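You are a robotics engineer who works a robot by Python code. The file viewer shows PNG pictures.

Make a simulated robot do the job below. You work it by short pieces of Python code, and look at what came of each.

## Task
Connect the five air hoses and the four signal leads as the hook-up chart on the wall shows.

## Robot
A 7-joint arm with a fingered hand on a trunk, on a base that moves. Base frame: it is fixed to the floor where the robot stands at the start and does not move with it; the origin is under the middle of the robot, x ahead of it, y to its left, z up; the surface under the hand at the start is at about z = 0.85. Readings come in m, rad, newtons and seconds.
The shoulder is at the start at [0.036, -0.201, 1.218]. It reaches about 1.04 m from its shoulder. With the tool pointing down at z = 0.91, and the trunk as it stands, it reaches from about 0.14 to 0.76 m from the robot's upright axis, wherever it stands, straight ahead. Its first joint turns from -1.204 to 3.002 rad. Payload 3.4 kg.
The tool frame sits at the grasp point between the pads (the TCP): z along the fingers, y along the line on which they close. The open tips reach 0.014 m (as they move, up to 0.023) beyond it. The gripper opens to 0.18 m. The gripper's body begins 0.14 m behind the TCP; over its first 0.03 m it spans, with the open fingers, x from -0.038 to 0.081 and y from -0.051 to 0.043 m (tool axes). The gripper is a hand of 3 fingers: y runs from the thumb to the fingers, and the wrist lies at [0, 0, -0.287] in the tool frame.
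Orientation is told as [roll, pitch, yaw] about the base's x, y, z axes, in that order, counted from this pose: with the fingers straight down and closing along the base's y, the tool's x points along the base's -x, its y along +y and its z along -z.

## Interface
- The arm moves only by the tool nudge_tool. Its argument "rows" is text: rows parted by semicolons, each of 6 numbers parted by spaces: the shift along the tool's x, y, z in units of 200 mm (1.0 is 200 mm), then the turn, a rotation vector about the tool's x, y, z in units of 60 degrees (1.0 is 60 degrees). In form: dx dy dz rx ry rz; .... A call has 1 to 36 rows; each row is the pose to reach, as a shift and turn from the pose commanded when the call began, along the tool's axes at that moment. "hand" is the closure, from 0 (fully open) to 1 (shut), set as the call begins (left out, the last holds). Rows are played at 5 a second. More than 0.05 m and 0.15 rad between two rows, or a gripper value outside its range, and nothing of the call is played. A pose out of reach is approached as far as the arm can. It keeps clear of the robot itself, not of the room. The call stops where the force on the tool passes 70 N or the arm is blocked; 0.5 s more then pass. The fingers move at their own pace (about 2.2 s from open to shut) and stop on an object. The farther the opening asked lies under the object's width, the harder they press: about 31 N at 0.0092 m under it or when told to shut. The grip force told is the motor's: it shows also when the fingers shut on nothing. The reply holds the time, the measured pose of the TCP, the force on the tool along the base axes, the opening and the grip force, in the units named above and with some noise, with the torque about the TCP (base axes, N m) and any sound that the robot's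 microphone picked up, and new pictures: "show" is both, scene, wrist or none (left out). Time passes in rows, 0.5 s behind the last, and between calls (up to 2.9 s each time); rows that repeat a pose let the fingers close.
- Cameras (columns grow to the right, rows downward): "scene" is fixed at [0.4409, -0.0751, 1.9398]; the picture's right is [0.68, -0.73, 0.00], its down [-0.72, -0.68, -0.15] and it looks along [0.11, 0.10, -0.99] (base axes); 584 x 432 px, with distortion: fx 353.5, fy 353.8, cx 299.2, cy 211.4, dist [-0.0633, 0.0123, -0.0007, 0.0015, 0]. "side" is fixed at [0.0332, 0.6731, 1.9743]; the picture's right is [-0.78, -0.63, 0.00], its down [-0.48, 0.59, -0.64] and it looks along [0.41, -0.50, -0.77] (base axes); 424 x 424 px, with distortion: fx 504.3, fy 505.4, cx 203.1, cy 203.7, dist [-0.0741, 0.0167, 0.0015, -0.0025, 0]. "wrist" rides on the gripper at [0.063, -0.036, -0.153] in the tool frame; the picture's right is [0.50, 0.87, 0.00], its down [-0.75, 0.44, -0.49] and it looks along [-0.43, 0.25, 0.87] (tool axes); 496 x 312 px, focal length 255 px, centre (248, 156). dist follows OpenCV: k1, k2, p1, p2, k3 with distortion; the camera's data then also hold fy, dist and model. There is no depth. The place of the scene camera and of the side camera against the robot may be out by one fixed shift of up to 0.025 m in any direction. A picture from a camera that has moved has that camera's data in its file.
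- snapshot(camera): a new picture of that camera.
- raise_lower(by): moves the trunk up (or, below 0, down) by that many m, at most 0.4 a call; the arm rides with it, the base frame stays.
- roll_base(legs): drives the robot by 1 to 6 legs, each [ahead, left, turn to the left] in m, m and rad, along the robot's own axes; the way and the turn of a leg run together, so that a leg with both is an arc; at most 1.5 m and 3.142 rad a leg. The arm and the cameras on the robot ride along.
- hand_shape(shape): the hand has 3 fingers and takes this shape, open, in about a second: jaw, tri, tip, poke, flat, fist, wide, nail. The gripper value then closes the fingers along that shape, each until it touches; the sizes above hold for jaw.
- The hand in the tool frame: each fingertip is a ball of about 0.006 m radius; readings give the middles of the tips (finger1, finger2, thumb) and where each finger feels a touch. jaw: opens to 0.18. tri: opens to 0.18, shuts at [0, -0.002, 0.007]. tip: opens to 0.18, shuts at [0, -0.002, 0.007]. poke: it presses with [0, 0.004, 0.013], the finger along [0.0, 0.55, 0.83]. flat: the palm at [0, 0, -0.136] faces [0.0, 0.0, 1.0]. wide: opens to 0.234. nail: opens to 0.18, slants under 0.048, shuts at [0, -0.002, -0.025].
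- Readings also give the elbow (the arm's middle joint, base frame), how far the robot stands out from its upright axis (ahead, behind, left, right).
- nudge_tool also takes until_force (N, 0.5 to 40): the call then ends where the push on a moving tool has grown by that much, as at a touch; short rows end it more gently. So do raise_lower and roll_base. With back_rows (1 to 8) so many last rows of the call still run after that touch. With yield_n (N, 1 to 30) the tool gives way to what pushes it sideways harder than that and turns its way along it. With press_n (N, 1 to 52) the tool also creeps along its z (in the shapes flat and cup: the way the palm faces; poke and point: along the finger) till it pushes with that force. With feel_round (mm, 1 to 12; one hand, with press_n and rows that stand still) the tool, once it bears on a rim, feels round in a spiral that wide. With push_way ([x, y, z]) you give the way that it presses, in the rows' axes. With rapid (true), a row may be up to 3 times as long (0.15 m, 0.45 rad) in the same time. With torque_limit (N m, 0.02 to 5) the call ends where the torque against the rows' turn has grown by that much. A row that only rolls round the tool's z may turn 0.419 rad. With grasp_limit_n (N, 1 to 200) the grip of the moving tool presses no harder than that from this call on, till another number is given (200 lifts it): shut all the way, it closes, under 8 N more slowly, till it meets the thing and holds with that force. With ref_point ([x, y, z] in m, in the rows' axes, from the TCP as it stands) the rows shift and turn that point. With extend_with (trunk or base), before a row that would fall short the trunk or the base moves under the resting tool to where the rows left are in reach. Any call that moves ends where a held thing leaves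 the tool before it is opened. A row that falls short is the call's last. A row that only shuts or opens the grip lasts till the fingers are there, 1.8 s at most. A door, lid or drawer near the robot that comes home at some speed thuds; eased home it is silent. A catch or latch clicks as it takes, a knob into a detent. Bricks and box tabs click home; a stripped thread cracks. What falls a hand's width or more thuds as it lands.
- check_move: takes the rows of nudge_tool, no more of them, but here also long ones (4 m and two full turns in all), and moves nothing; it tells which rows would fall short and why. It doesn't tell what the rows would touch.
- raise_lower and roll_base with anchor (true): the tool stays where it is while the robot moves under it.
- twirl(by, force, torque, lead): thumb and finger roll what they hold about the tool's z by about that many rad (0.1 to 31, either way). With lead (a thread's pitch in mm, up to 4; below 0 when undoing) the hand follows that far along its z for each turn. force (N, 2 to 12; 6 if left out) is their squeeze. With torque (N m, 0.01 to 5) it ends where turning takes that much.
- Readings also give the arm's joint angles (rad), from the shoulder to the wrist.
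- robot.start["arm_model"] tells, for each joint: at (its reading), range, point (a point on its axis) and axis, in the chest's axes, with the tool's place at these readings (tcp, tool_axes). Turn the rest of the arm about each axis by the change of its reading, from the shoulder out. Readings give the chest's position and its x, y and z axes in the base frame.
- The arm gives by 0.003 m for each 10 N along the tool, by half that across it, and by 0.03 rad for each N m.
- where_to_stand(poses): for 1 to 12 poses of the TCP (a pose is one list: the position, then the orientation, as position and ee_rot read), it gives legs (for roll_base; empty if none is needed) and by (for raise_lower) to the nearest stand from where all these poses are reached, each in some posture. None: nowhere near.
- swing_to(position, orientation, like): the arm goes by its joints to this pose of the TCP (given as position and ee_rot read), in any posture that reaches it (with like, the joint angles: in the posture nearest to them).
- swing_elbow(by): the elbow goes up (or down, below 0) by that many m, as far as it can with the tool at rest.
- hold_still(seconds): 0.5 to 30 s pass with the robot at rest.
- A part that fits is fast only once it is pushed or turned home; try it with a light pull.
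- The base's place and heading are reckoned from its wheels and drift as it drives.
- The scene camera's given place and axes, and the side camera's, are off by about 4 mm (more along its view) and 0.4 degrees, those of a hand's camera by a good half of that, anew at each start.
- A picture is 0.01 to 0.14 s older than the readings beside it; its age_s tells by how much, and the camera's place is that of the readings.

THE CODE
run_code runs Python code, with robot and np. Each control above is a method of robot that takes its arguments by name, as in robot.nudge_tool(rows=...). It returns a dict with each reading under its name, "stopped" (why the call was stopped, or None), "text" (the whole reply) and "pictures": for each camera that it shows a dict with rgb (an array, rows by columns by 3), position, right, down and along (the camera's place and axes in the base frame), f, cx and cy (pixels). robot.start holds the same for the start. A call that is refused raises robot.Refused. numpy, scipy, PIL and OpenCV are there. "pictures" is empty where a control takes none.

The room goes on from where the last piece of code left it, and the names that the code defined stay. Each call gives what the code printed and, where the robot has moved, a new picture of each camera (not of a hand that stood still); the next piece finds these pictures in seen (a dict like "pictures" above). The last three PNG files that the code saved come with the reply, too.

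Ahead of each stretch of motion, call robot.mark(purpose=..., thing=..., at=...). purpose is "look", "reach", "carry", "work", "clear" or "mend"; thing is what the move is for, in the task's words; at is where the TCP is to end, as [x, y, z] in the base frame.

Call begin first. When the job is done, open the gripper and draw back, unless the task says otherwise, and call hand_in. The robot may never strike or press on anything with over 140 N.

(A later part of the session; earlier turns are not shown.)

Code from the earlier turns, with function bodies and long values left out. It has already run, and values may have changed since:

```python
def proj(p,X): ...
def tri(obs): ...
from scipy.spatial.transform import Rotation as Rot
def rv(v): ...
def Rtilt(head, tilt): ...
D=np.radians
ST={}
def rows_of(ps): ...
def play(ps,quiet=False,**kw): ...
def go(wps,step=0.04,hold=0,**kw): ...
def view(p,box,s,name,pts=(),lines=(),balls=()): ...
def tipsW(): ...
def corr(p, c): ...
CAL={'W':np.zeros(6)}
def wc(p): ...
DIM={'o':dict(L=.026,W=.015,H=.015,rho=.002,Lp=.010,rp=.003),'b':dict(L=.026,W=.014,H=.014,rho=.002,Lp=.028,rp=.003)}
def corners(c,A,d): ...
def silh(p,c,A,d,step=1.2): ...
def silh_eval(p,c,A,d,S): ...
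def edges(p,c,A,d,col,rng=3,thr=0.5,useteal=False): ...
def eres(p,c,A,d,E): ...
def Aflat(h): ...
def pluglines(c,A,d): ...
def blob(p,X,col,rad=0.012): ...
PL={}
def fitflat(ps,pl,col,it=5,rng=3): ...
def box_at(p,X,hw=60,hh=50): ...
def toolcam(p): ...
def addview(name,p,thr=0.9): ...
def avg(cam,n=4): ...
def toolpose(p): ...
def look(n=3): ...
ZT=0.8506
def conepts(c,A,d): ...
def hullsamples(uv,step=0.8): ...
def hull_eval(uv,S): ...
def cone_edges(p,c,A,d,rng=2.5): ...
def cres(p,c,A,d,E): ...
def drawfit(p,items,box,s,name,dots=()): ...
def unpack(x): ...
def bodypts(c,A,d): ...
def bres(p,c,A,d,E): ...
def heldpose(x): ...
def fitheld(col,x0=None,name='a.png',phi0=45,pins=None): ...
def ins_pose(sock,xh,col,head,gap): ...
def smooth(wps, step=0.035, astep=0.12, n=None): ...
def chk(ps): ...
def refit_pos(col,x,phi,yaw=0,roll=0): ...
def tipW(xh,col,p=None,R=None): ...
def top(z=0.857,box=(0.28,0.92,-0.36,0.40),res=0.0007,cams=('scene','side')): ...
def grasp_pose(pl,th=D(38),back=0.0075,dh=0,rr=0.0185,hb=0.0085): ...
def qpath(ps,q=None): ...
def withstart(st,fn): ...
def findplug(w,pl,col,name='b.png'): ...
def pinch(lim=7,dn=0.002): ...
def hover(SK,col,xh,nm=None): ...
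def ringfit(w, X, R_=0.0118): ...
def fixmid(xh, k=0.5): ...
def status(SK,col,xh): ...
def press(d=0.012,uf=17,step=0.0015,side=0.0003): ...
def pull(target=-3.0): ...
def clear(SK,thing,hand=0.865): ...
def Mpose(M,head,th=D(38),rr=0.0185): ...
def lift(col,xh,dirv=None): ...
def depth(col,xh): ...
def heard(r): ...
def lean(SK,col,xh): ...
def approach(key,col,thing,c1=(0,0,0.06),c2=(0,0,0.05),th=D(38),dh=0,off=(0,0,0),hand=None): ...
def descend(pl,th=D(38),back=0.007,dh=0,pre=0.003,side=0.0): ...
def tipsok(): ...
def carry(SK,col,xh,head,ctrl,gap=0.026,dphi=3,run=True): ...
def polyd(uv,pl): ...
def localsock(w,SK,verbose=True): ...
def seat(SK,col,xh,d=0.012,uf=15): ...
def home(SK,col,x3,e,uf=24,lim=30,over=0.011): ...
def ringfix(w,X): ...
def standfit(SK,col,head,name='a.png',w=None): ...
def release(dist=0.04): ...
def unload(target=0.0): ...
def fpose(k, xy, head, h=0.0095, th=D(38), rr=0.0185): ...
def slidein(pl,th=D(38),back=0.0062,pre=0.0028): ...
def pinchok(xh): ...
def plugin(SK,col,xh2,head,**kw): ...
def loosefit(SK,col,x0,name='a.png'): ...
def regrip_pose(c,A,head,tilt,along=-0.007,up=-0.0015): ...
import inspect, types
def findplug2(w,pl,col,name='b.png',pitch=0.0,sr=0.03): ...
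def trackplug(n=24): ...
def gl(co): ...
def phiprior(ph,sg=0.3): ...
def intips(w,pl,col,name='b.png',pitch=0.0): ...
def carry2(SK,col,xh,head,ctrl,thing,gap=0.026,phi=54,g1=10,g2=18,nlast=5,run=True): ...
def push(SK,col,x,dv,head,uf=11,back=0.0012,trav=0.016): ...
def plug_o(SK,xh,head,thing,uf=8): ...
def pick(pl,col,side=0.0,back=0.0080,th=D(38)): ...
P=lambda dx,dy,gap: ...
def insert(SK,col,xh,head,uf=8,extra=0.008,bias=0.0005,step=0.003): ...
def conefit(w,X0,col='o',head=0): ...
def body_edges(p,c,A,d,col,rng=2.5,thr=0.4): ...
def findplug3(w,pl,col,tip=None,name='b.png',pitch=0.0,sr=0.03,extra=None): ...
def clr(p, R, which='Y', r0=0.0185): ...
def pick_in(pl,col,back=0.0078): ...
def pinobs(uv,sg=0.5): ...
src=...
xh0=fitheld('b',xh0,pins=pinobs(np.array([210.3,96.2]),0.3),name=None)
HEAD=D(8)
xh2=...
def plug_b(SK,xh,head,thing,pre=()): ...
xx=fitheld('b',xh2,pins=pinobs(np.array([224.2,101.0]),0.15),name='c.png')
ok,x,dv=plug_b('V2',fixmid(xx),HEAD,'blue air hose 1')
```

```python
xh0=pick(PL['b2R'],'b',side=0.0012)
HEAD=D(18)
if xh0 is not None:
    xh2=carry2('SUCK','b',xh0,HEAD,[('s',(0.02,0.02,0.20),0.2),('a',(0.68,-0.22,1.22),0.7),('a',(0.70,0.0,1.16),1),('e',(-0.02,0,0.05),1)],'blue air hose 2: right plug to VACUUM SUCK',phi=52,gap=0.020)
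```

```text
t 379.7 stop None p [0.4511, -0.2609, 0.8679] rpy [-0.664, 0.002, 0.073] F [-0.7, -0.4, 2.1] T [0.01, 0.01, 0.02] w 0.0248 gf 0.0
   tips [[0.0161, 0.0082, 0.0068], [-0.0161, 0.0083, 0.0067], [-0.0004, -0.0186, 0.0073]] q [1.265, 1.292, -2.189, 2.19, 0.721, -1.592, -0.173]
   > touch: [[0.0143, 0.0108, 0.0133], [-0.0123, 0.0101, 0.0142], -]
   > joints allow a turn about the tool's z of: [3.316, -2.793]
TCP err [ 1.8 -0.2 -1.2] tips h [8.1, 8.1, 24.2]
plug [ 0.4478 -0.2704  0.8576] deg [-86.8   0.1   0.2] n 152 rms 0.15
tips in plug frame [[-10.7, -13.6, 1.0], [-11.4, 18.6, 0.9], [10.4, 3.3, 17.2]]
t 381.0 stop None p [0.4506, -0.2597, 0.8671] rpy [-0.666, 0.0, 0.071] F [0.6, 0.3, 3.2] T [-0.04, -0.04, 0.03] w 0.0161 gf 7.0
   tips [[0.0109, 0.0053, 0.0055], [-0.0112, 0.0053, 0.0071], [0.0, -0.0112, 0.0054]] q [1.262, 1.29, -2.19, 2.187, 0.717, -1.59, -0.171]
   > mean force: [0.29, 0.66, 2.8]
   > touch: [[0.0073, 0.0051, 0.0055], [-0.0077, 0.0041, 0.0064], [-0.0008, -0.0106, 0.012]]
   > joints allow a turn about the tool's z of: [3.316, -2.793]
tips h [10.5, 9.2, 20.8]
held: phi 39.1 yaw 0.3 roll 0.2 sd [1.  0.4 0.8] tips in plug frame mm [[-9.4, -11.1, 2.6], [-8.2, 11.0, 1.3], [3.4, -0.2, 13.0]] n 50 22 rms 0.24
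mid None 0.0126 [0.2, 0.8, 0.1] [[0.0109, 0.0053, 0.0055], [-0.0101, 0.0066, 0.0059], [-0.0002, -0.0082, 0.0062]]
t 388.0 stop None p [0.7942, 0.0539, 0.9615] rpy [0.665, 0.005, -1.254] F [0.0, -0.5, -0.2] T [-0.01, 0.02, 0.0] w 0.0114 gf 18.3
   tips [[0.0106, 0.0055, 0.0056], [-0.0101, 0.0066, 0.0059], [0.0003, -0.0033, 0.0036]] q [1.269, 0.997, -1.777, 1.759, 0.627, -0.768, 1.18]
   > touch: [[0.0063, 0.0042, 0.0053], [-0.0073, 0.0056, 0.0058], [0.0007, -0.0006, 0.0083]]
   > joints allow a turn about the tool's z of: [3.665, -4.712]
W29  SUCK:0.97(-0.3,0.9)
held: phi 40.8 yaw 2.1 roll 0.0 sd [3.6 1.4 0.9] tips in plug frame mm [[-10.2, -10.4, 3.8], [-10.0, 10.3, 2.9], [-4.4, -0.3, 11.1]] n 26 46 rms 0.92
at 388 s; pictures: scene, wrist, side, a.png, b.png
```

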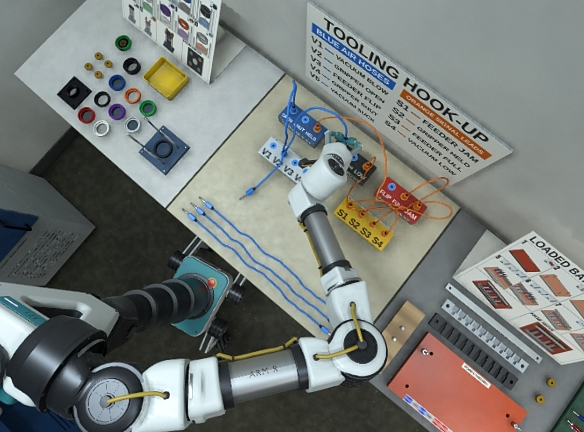

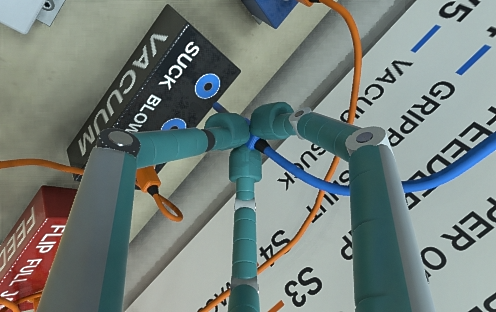

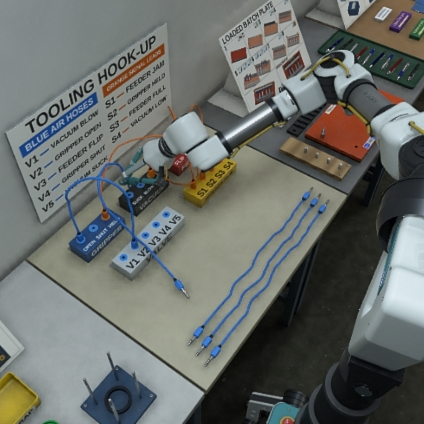

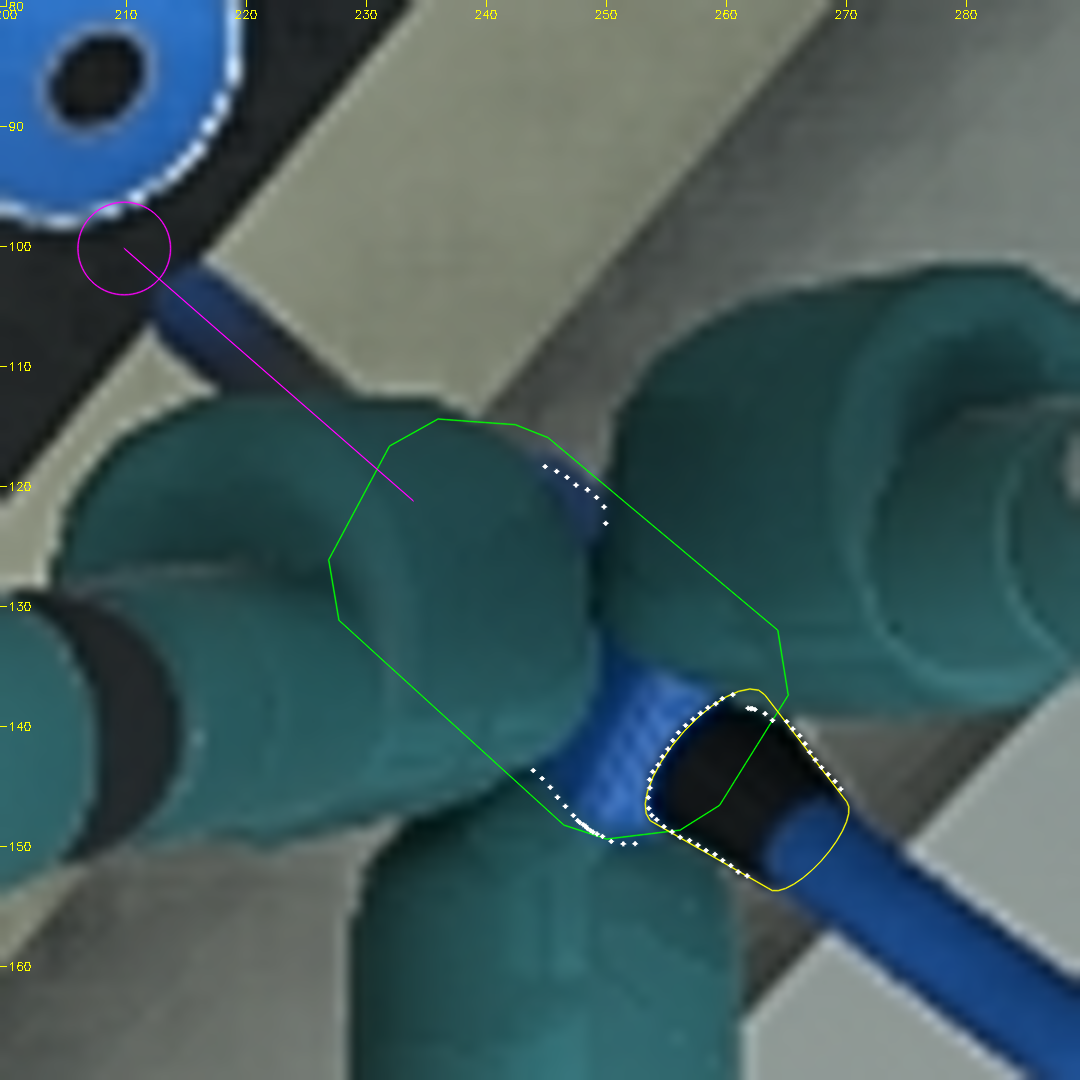

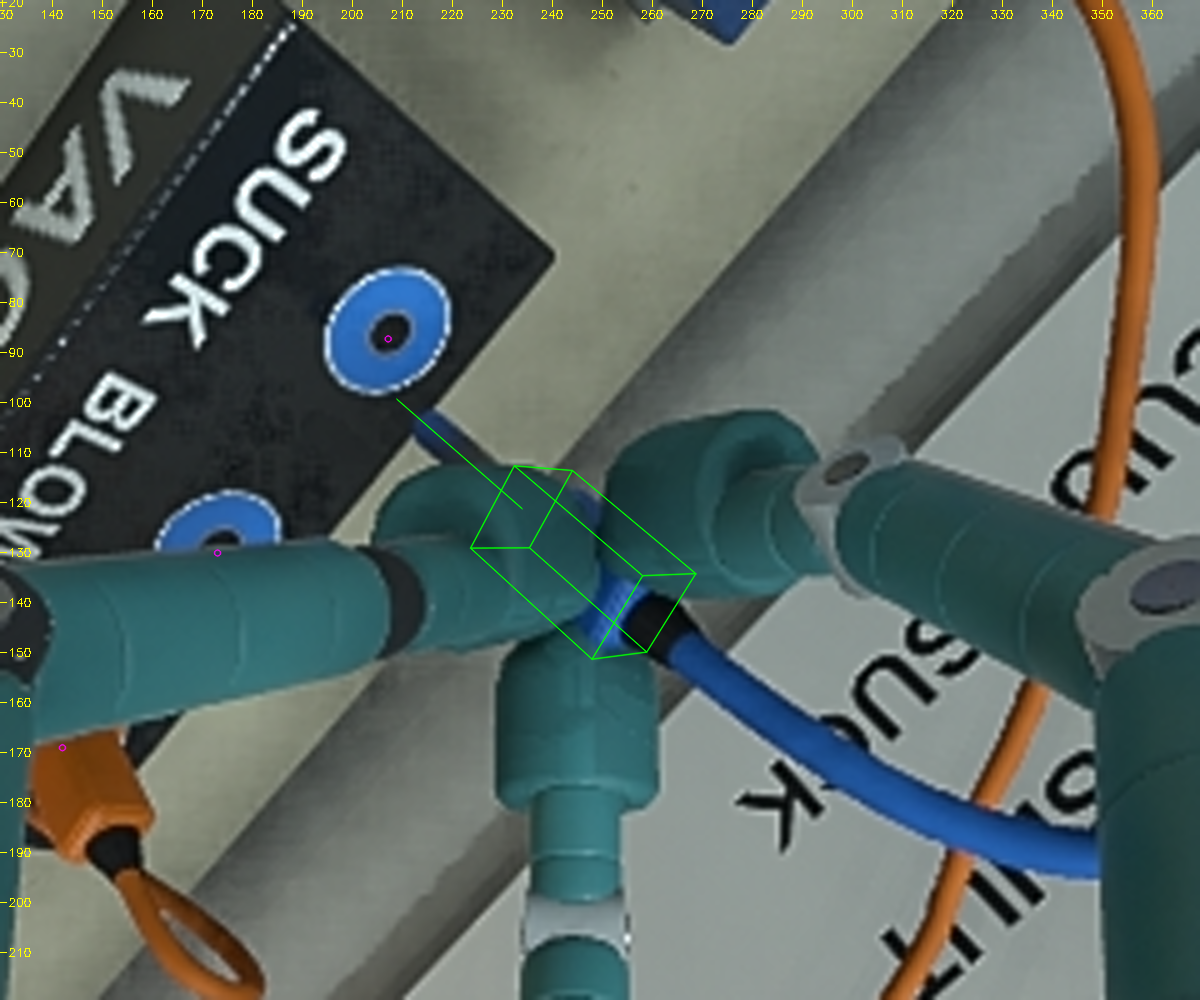

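```python
w=look(2); x0=xh2.copy(); x0[3]=D(46); x0[4]=D(5)
xx=fitheld('b',x0,pins=pinobs(np.array([215.8,105.0]),0.12),name='c.png')
ok,x,dv=plug_b('SUCK',fixmid(xx),HEAD,'blue air hose 2'); print(ok)
if ok: top()
```

```text
held: phi 48.9 yaw 5.2 roll 0.4 sd [0.2 0.1 1. ] tips in plug frame mm [[-10.6, -10.4, 4.3], [-9.2, 10.3, 3.1], [-5.4, -0.4, 12.1]] n 31 46 rms 1.17
  ring SUCK [ 0.   0.8 -0.9] 11.11 72
  ring BLOW [-0.7  1.2 -0.2] 10.98 33
tip-S at hover [ 2.5 -5.6 18.3]
t 389.8 stop None p [0.7915, 0.0533, 0.9331] rpy [0.717, 0.089, -1.252] F [-0.8, 0.6, 0.8] T [-0.03, 0.01, 0.03] w 0.0116 gf 17.6
   tips [[0.0101, 0.0035, 0.0061], [-0.0101, 0.0066, 0.0059], [-0.0002, -0.0029, 0.0056]] q [1.152, 1.014, -1.73, 1.714, 0.508, -0.618, 1.269]
   > touch: [[0.0074, 0.0043, 0.0064], [-0.0076, 0.0056, 0.0059], [-0.0006, 0.0004, 0.0079]]
   > joints allow a turn about the tool's z of: [3.665, -5.061]
  ring SUCK [0.5 0.3 0. ] 11.25 41
  ring BLOW [ 0.6  0.4 -0. ] 11.21 37
  ring LOW [ 1.  -0.2 -0.1] 11.15 49
held: phi 41.3 yaw 2.8 roll 0.0 sd [3.9 1.5 0.9] tips in plug frame mm [[-8.7, -10.2, 5.6], [-10.2, 10.1, 3.7], [-3.7, -0.1, 10.2]] n 25 45 rms 1.06
rear-S [-0.4  0.7 46.2] axis [-0.138 -0.005 -0.99 ] tip-S [-8.1  0.5 -9.3]
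t 392.1 stop None p [0.7908, 0.0532, 0.9101] rpy [0.726, 0.089, -1.249] F [-1.2, -0.7, 11.4] T [0.04, -0.08, 0.03] w 0.0115 gf 18.2
   tips [[0.01, 0.0059, 0.0066], [-0.0099, 0.0084, 0.0058], [0.0001, -0.0028, 0.0038]] q [1.129, 0.993, -1.754, 1.663, 0.447, -0.572, 1.323]
   > touch: [[0.0071, 0.0061, 0.0058], [-0.0073, 0.0066, 0.0058], [0.0004, 0.0012, 0.0067]]
   > joints allow a turn about the tool's z of: [3.665, -5.236]
   > heard: snap
  ring HELD [-1.9  0.  -0.1] 11.03 30
  ring BLOW [-0.9  1.3 -0.6] 11.03 59
  ring LOW [-1.4  1.7 -0.2] 11.0 39
held: phi 44.4 yaw 2.9 roll -0.3 sd [3.5 1.3 0.9] tips in plug frame mm [[-8.2, -10.0, 5.0], [-9.5, 10.0, 4.0], [-3.4, -0.4, 13.2]] n 21 47 rms 0.83
rear-S [ 2.3  0.3 24.6] axis [-0.078  0.013 -0.997] tip-S [ -2.    1.1 -31.2]
release None [0.3, 0.3, 0.0] 0.0249 []
  own ring shift [-0.1  0.1  0. ] 60
SUCK gap mm 0.4 [18.9 -0.9  0. ]
True
at 394 s; pictures: scene, wrist, side, a.png, t1.png, t2.png
```

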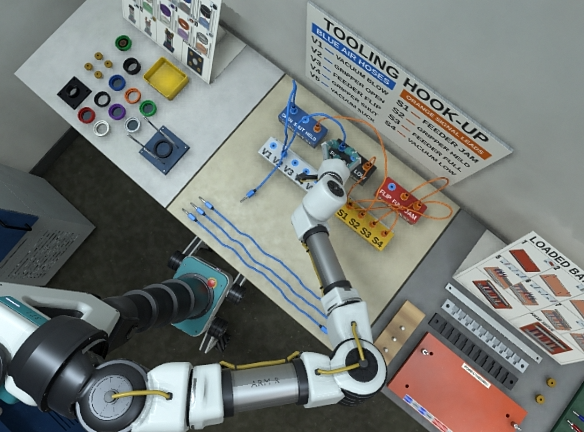

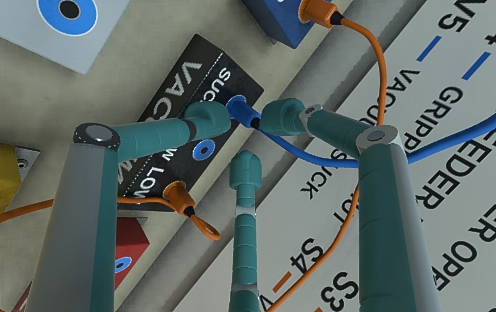

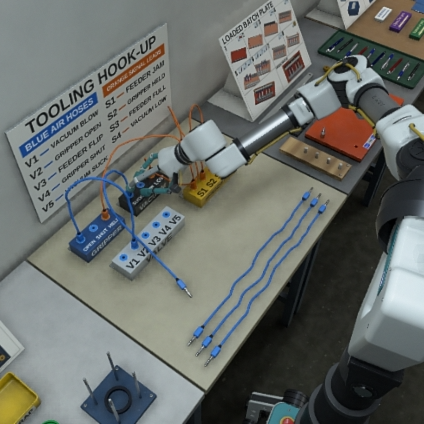

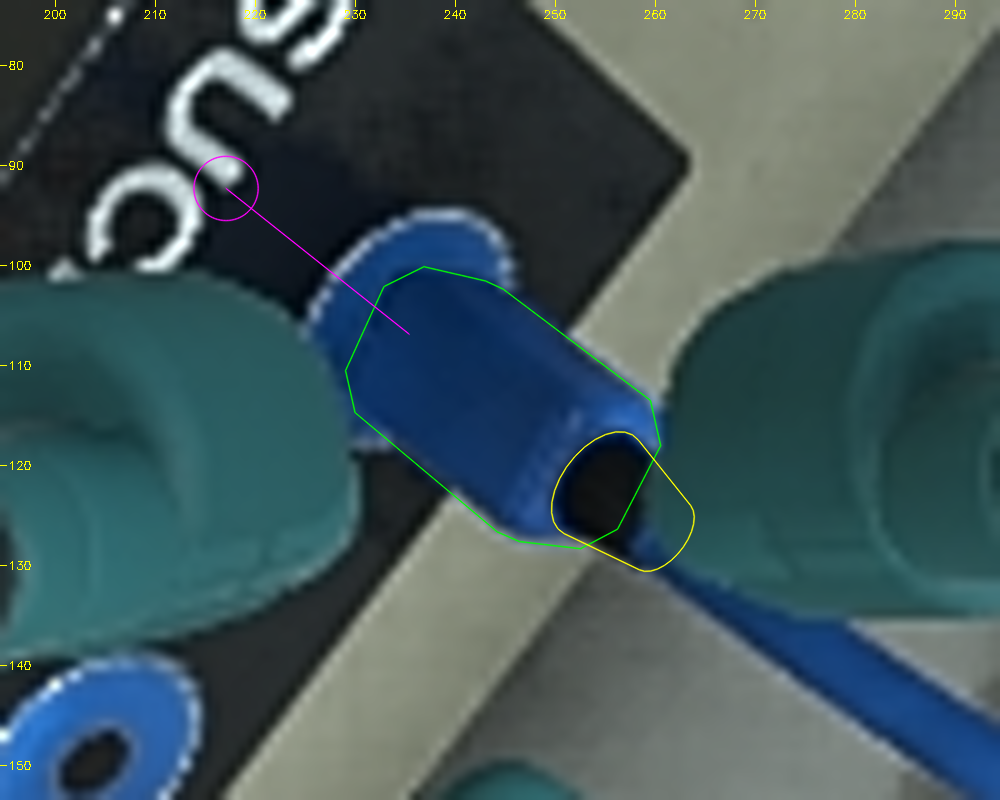

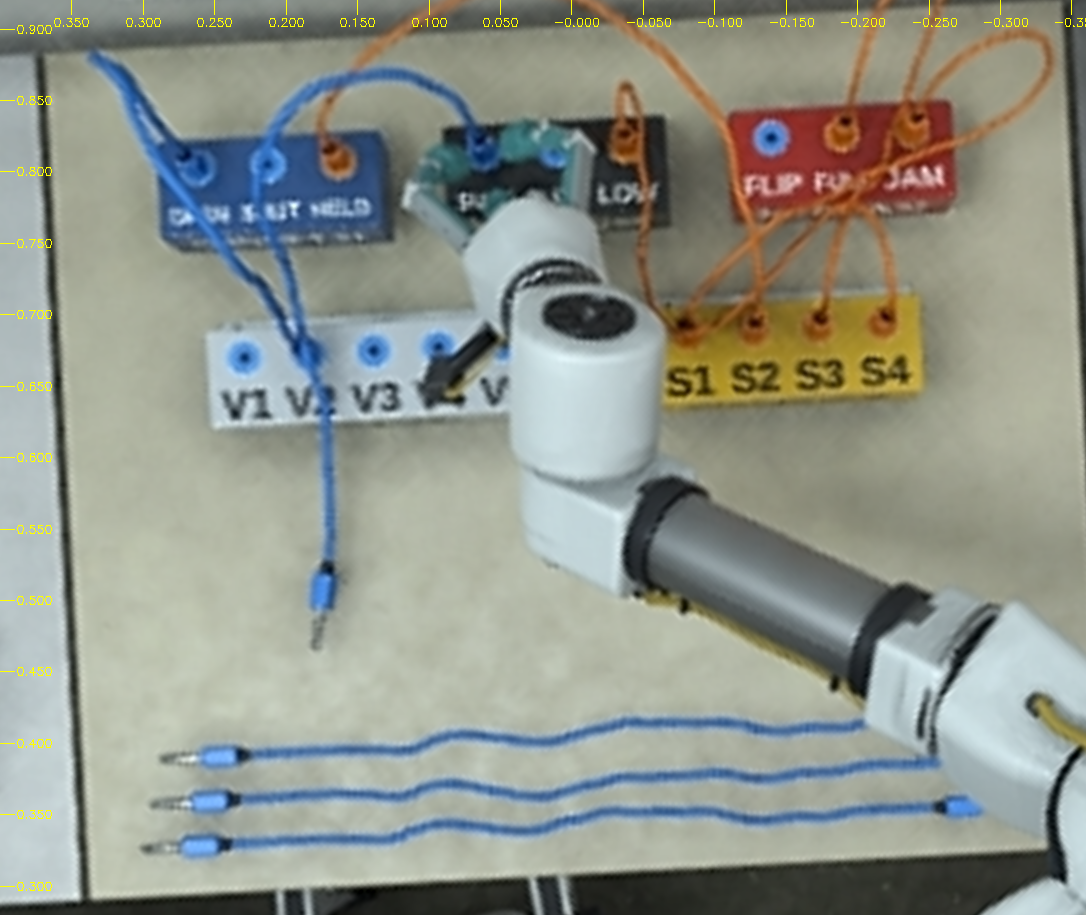

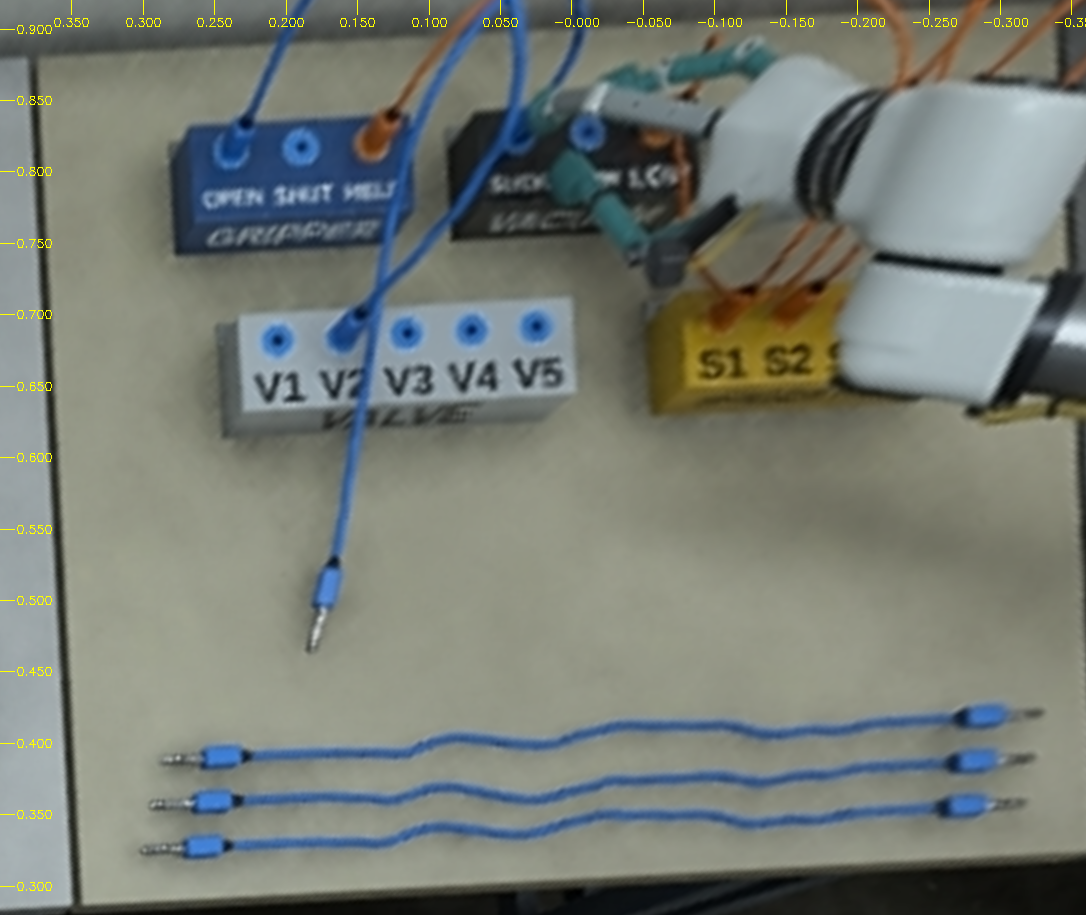

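```python
def approach3(pl,thing,th,c1,c2,f=(0.2,0.9),h=0.008):
    gp,gR=grasp_pose(pl,th,0.008); hv=gp-gR[:,2]*0.036+[0,0,h]
    robot.mark(purpose='reach',thing=thing,at=gp.tolist()); v=Rot.from_matrix(ST['cR'].T@gR).as_rotvec()
    ps=smooth([(ST['cp']+c1,ST['cR']@rv(v*f[0])),(hv+c2,ST['cR']@rv(v*f[1])),(hv,gR)])
    t=robot.check_move(rows=rows_of(ps))['text']
    if not t.startswith('every row'): print(t); return None
    r=play(ps+[ps[-1]]); w=look(6); view(w,(170,50,330,200),6,'w.png'); return w
sc,sd=ST['scene'],ST['side']
rp=lambda c,r:np.array([0.92-r*0.0007,0.40-c*0.0007,0.857])
Xt=tri([(sc,proj(sc,rp(316,648))),(sd,proj(sd,rp(311,651)))])[0]; Xc=tri([(sc,proj(sc,rp(326,566))),(sd,proj(sd,rp(334,562)))])[0]; print(Xt,Xc)
PL['b2L']=np.array([0.507,0.1745,D(172)])
w=approach3(PL['b2L'],'blue air hose 2: second plug',D(28),(-0.16,-0.03,0.10),(-0.04,-0.05,0.13))
```

```text
[0.46645545 0.18012817 0.85173046] [0.52319309 0.16980698 0.86514893]
t 397.6 stop None p [0.5325, 0.1698, 0.909] rpy [-0.492, -0.002, -1.707] F [0.8, 0.4, -0.4] T [0.01, 0.02, 0.03] w 0.0249 gf 0.1
   tips [[0.016, 0.0084, 0.0064], [-0.0157, 0.0088, 0.0067], [-0.0003, -0.0178, 0.0069]] q [1.319, 0.607, -1.684, 1.531, 1.847, -1.442, 1.258]
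   > joints allow a turn about the tool's z of: [1.745, -4.189]
at 398 s; pictures: scene, wrist, side, w.png
```

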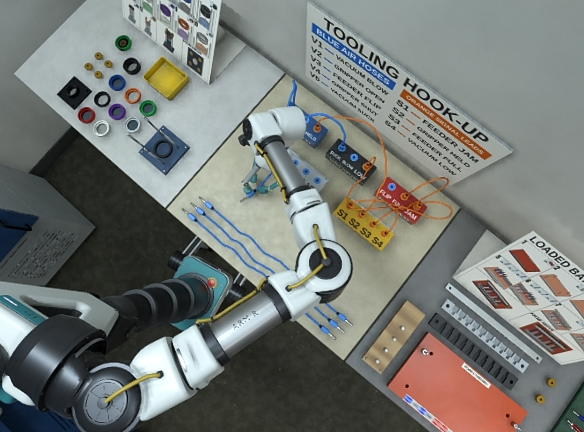

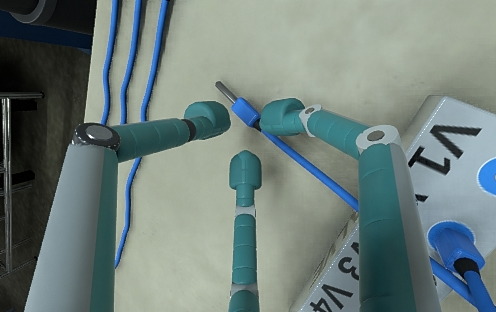

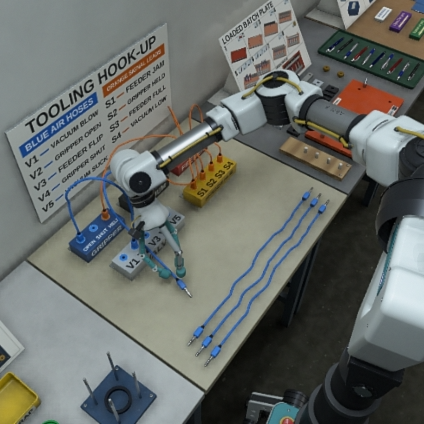

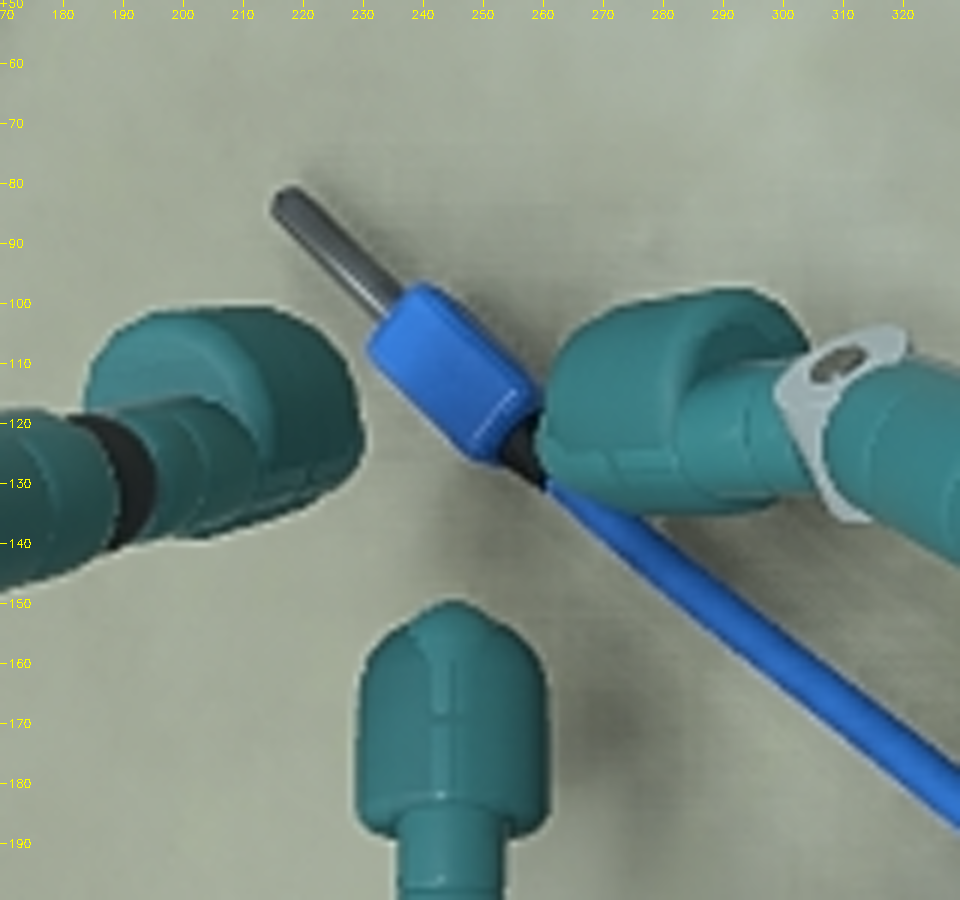

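```python
x,c,A=findplug3(w,PL['b2L'],'b',tip=np.array([218.0,83.7]),pitch=D(12),sr=0.6)
ps_=corr(avg('side',8),CAL['SD']); drawfit(ps_,[(c,A,DIM['b'])],box_at(ps_,c,22,22),16,'s.png')
```

```text
plug [0.5057 0.1738 0.8612] deg [169.4  11.   15.5] n 129 rms 0.48
at 398 s; pictures: b.png, s.png
```

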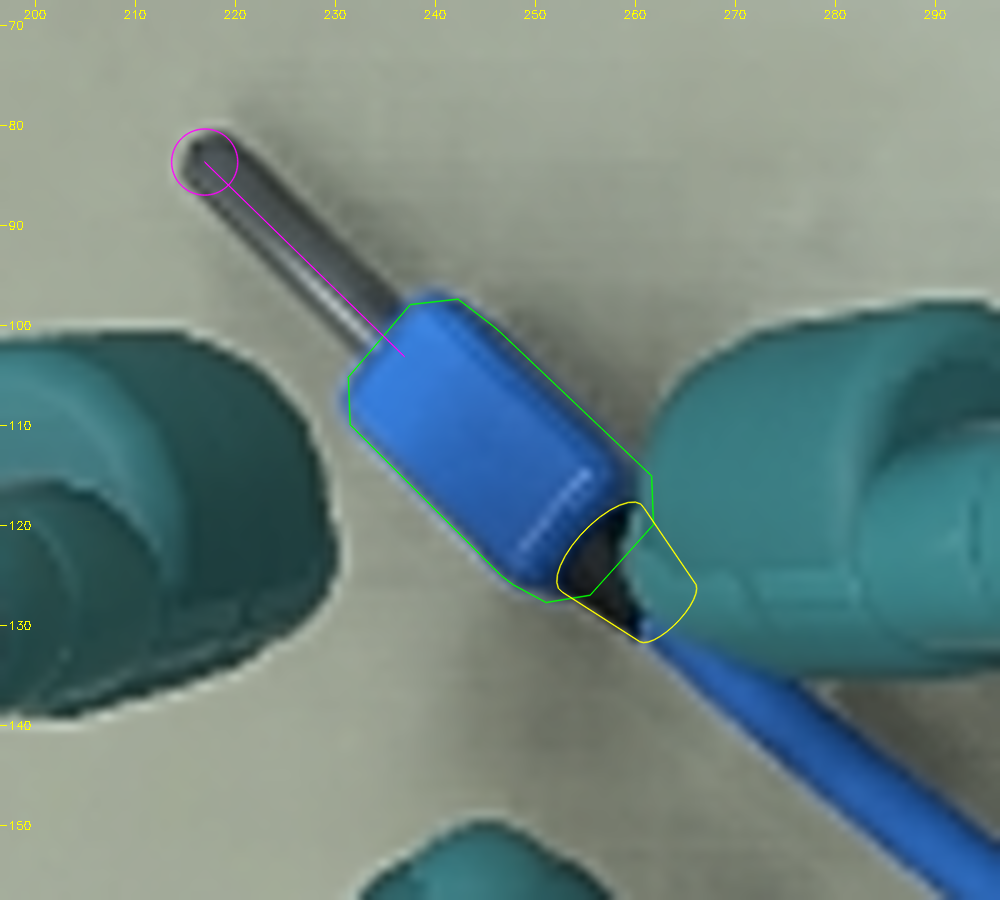

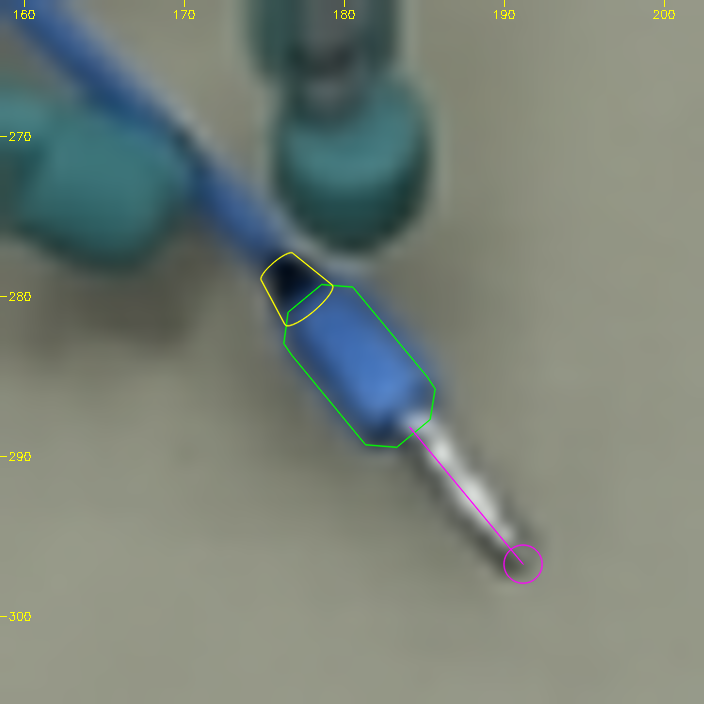

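```python
def grasp3(x,c,fr=0.65,phi=D(41),along=-0.0092,up=-0.0015,hmin=0.0086,rr=0.0185):
    A=Aflat(x[2])@rv([0,x[3],0])@rv([x[4]*fr,0,0]); R=A@Aflat(0).T@Rtilt(0,phi); p=c+A@np.array([along,0,up])-R@np.array([0.0002,rr/2,0.007])
    hs=[(p+R@np.array([s*rr*0.866,rr/2,0.007]))[2]-ZT for s in (1,-1)]; p=p+[0,0,max(0,hmin-min(hs))]; print('tip h',np.round(hs,4)); return p,R
x[4]=D(17); gp,gR=grasp3(x,c); print(clr(gp,gR,'V'))
r=go([(gp-gR[:,2]*0.012,gR,0.012),(gp,gR,0.004)],hold=1); w=look(4)
x,c,A=findplug3(w,np.r_[c[:2],x[2]],'b',pitch=x[3],sr=0.6); T=(np.array(tipsW())-c)@A; print('tips',(T*1e3).round(1).tolist())
```

```text
tip h [0.0079 0.014 ]
28.0
t 399.3 stop None p [0.5112, 0.174, 0.8725] rpy [-0.523, -0.19, -1.791] F [0.0, -0.4, -0.5] T [0.02, 0.03, 0.0] w 0.0249 gf 0.1
   tips [[0.016, 0.0084, 0.0064], [-0.0157, 0.0088, 0.0067], [-0.0003, -0.0178, 0.0069]] q [1.297, 0.492, -1.759, 1.417, 1.864, -1.489, 1.403]
   > joints allow a turn about the tool's z of: [1.92, -4.363]
plug [0.5054 0.1731 0.8602] deg [168.8   9.5  15.6] n 151 rms 0.26
tips [[-8.9, -14.7, 1.8], [-9.2, 16.8, -1.2], [11.5, 3.0, 16.7]]
at 399 s; pictures: scene, wrist, side, b.png
```

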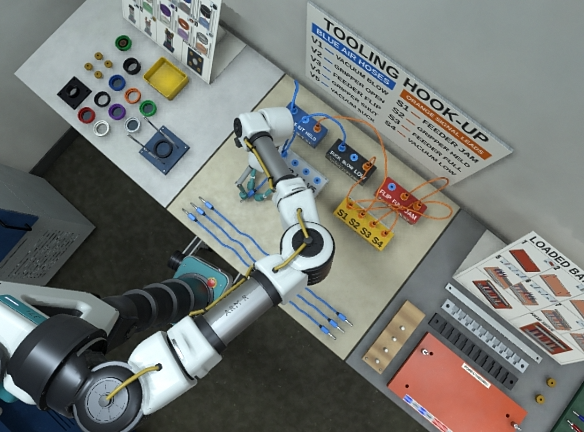

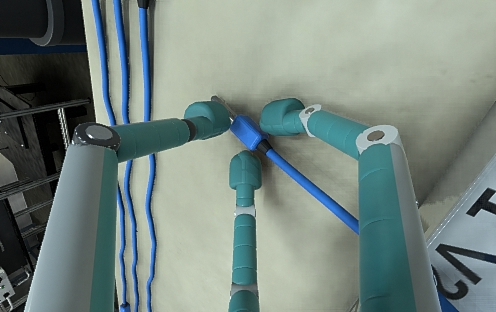

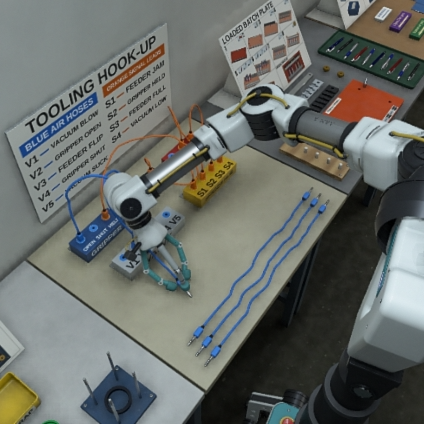

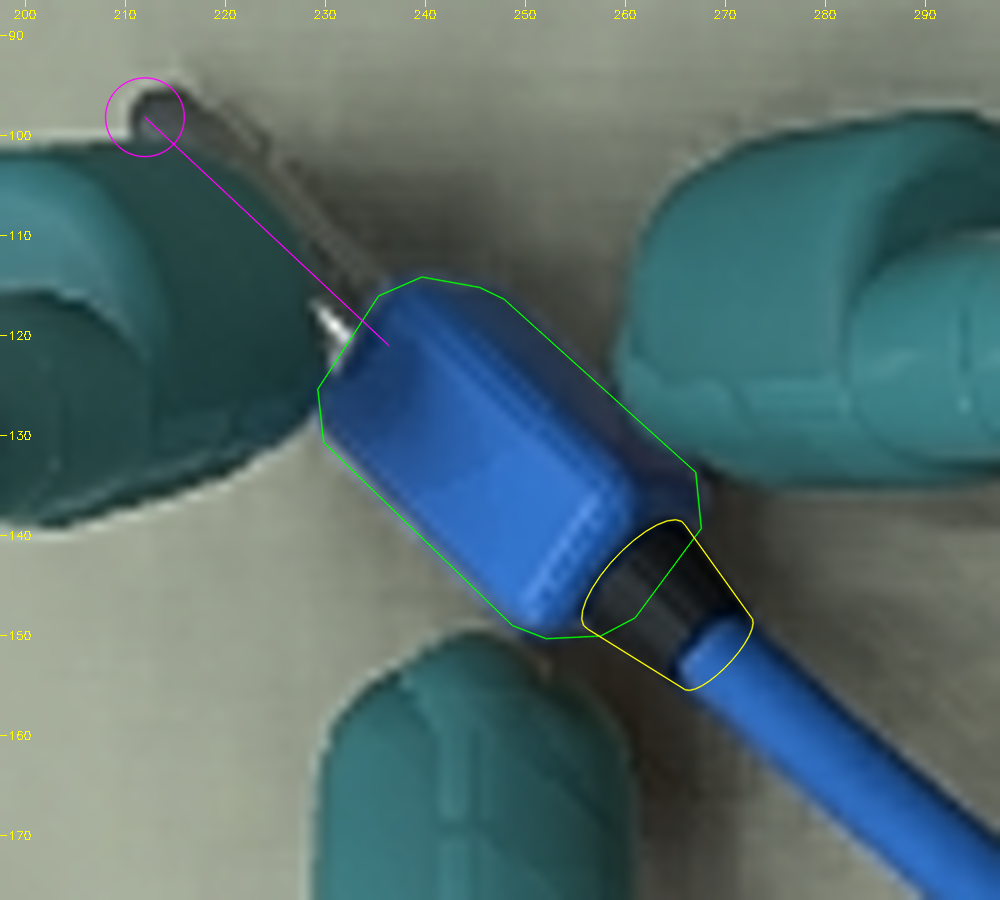

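```python
w=pinch(dn=0.002); xh0=fitheld('b',phi0=42,name='c.png'); c_,A_=heldpose(xh0); T=(np.array(ST['r']['fingertips'])-c_)@A_
HEAD=D(5)
if pinchok(xh0) and T[:2,0].mean()<-0.0045:
    xh2=carry2('V5','b',xh0,HEAD,[('s',(-0.02,-0.03,0.13),0.4),('a',(0.53,-0.05,1.04),1.0),('e',(-0.04,-0.02,0.04),1)],'blue air hose 2: second plug to V5',phi=52,gap=0.020,nlast=4)
```

```text
t 400.6 stop None p [0.5107, 0.1737, 0.8701] rpy [-0.526, -0.189, -1.792] F [-0.2, -0.2, 1.1] T [0.03, 0.01, 0.01] w 0.0143 gf 7.3
   tips [[0.0108, 0.005, 0.0072], [-0.0122, 0.0061, 0.0072], [0.0002, -0.0119, 0.0058]] q [1.293, 0.49, -1.759, 1.414, 1.862, -1.487, 1.4]
   > mean force: [-0.19, -0.19, 1.07]
   > touch: [[0.0071, 0.0049, 0.0074], [-0.0077, 0.0058, 0.0069], [-0.0008, -0.0105, 0.0107]]
   > joints allow a turn about the tool's z of: [1.92, -4.363]
tips h [8.8, 12.6, 20.3]
held: phi 43.1 yaw 2.7 roll 0.4 sd [1.3 0.5 0.9] tips in plug frame mm [[-6.2, -11.5, 0.8], [-5.9, 11.5, -0.1], [5.7, -1.4, 13.3]] n 58 14 rms 0.67
mid None 0.0119 [0.5, 0.1, 0.1] [[0.0114, 0.0059, 0.0069], [-0.0113, 0.0068, 0.0075], [0.0006, -0.0079, 0.0061]]
t 406.4 stop None p [0.6632, 0.0425, 0.9615] rpy [0.662, 0.003, -1.49] F [0.1, 0.8, 0.4] T [0.0, 0.02, 0.03] w 0.0115 gf 17.8
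   tips [[0.0099, 0.0044, 0.0054], [-0.0107, 0.007, 0.0069], [0.0002, -0.0053, 0.005]] q [1.333, 1.091, -2.002, 2.161, 0.337, -1.11, 1.721]
   > touch: [[0.0076, 0.0058, 0.0061], [-0.0066, 0.0056, 0.0066], [0.0003, -0.002, 0.0069]]
   > joints allow a turn about the tool's z of: [3.142, -4.887]
W30  FLIP:0.96(-2.0,2.4) V4:0.98(-0.5,1.0) V5:0.98(-0.6,1.2)
held: phi 50.1 yaw 2.4 roll -0.1 sd [1.8 0.5 0.8] tips in plug frame mm [[-6.5, -10.3, 2.7], [-6.2, 10.3, -0.2], [-0.2, -0.9, 10.4]] n 40 45 rms 0.53
at 406 s; pictures: scene, wrist, side, c.png, a.png, b.png
```

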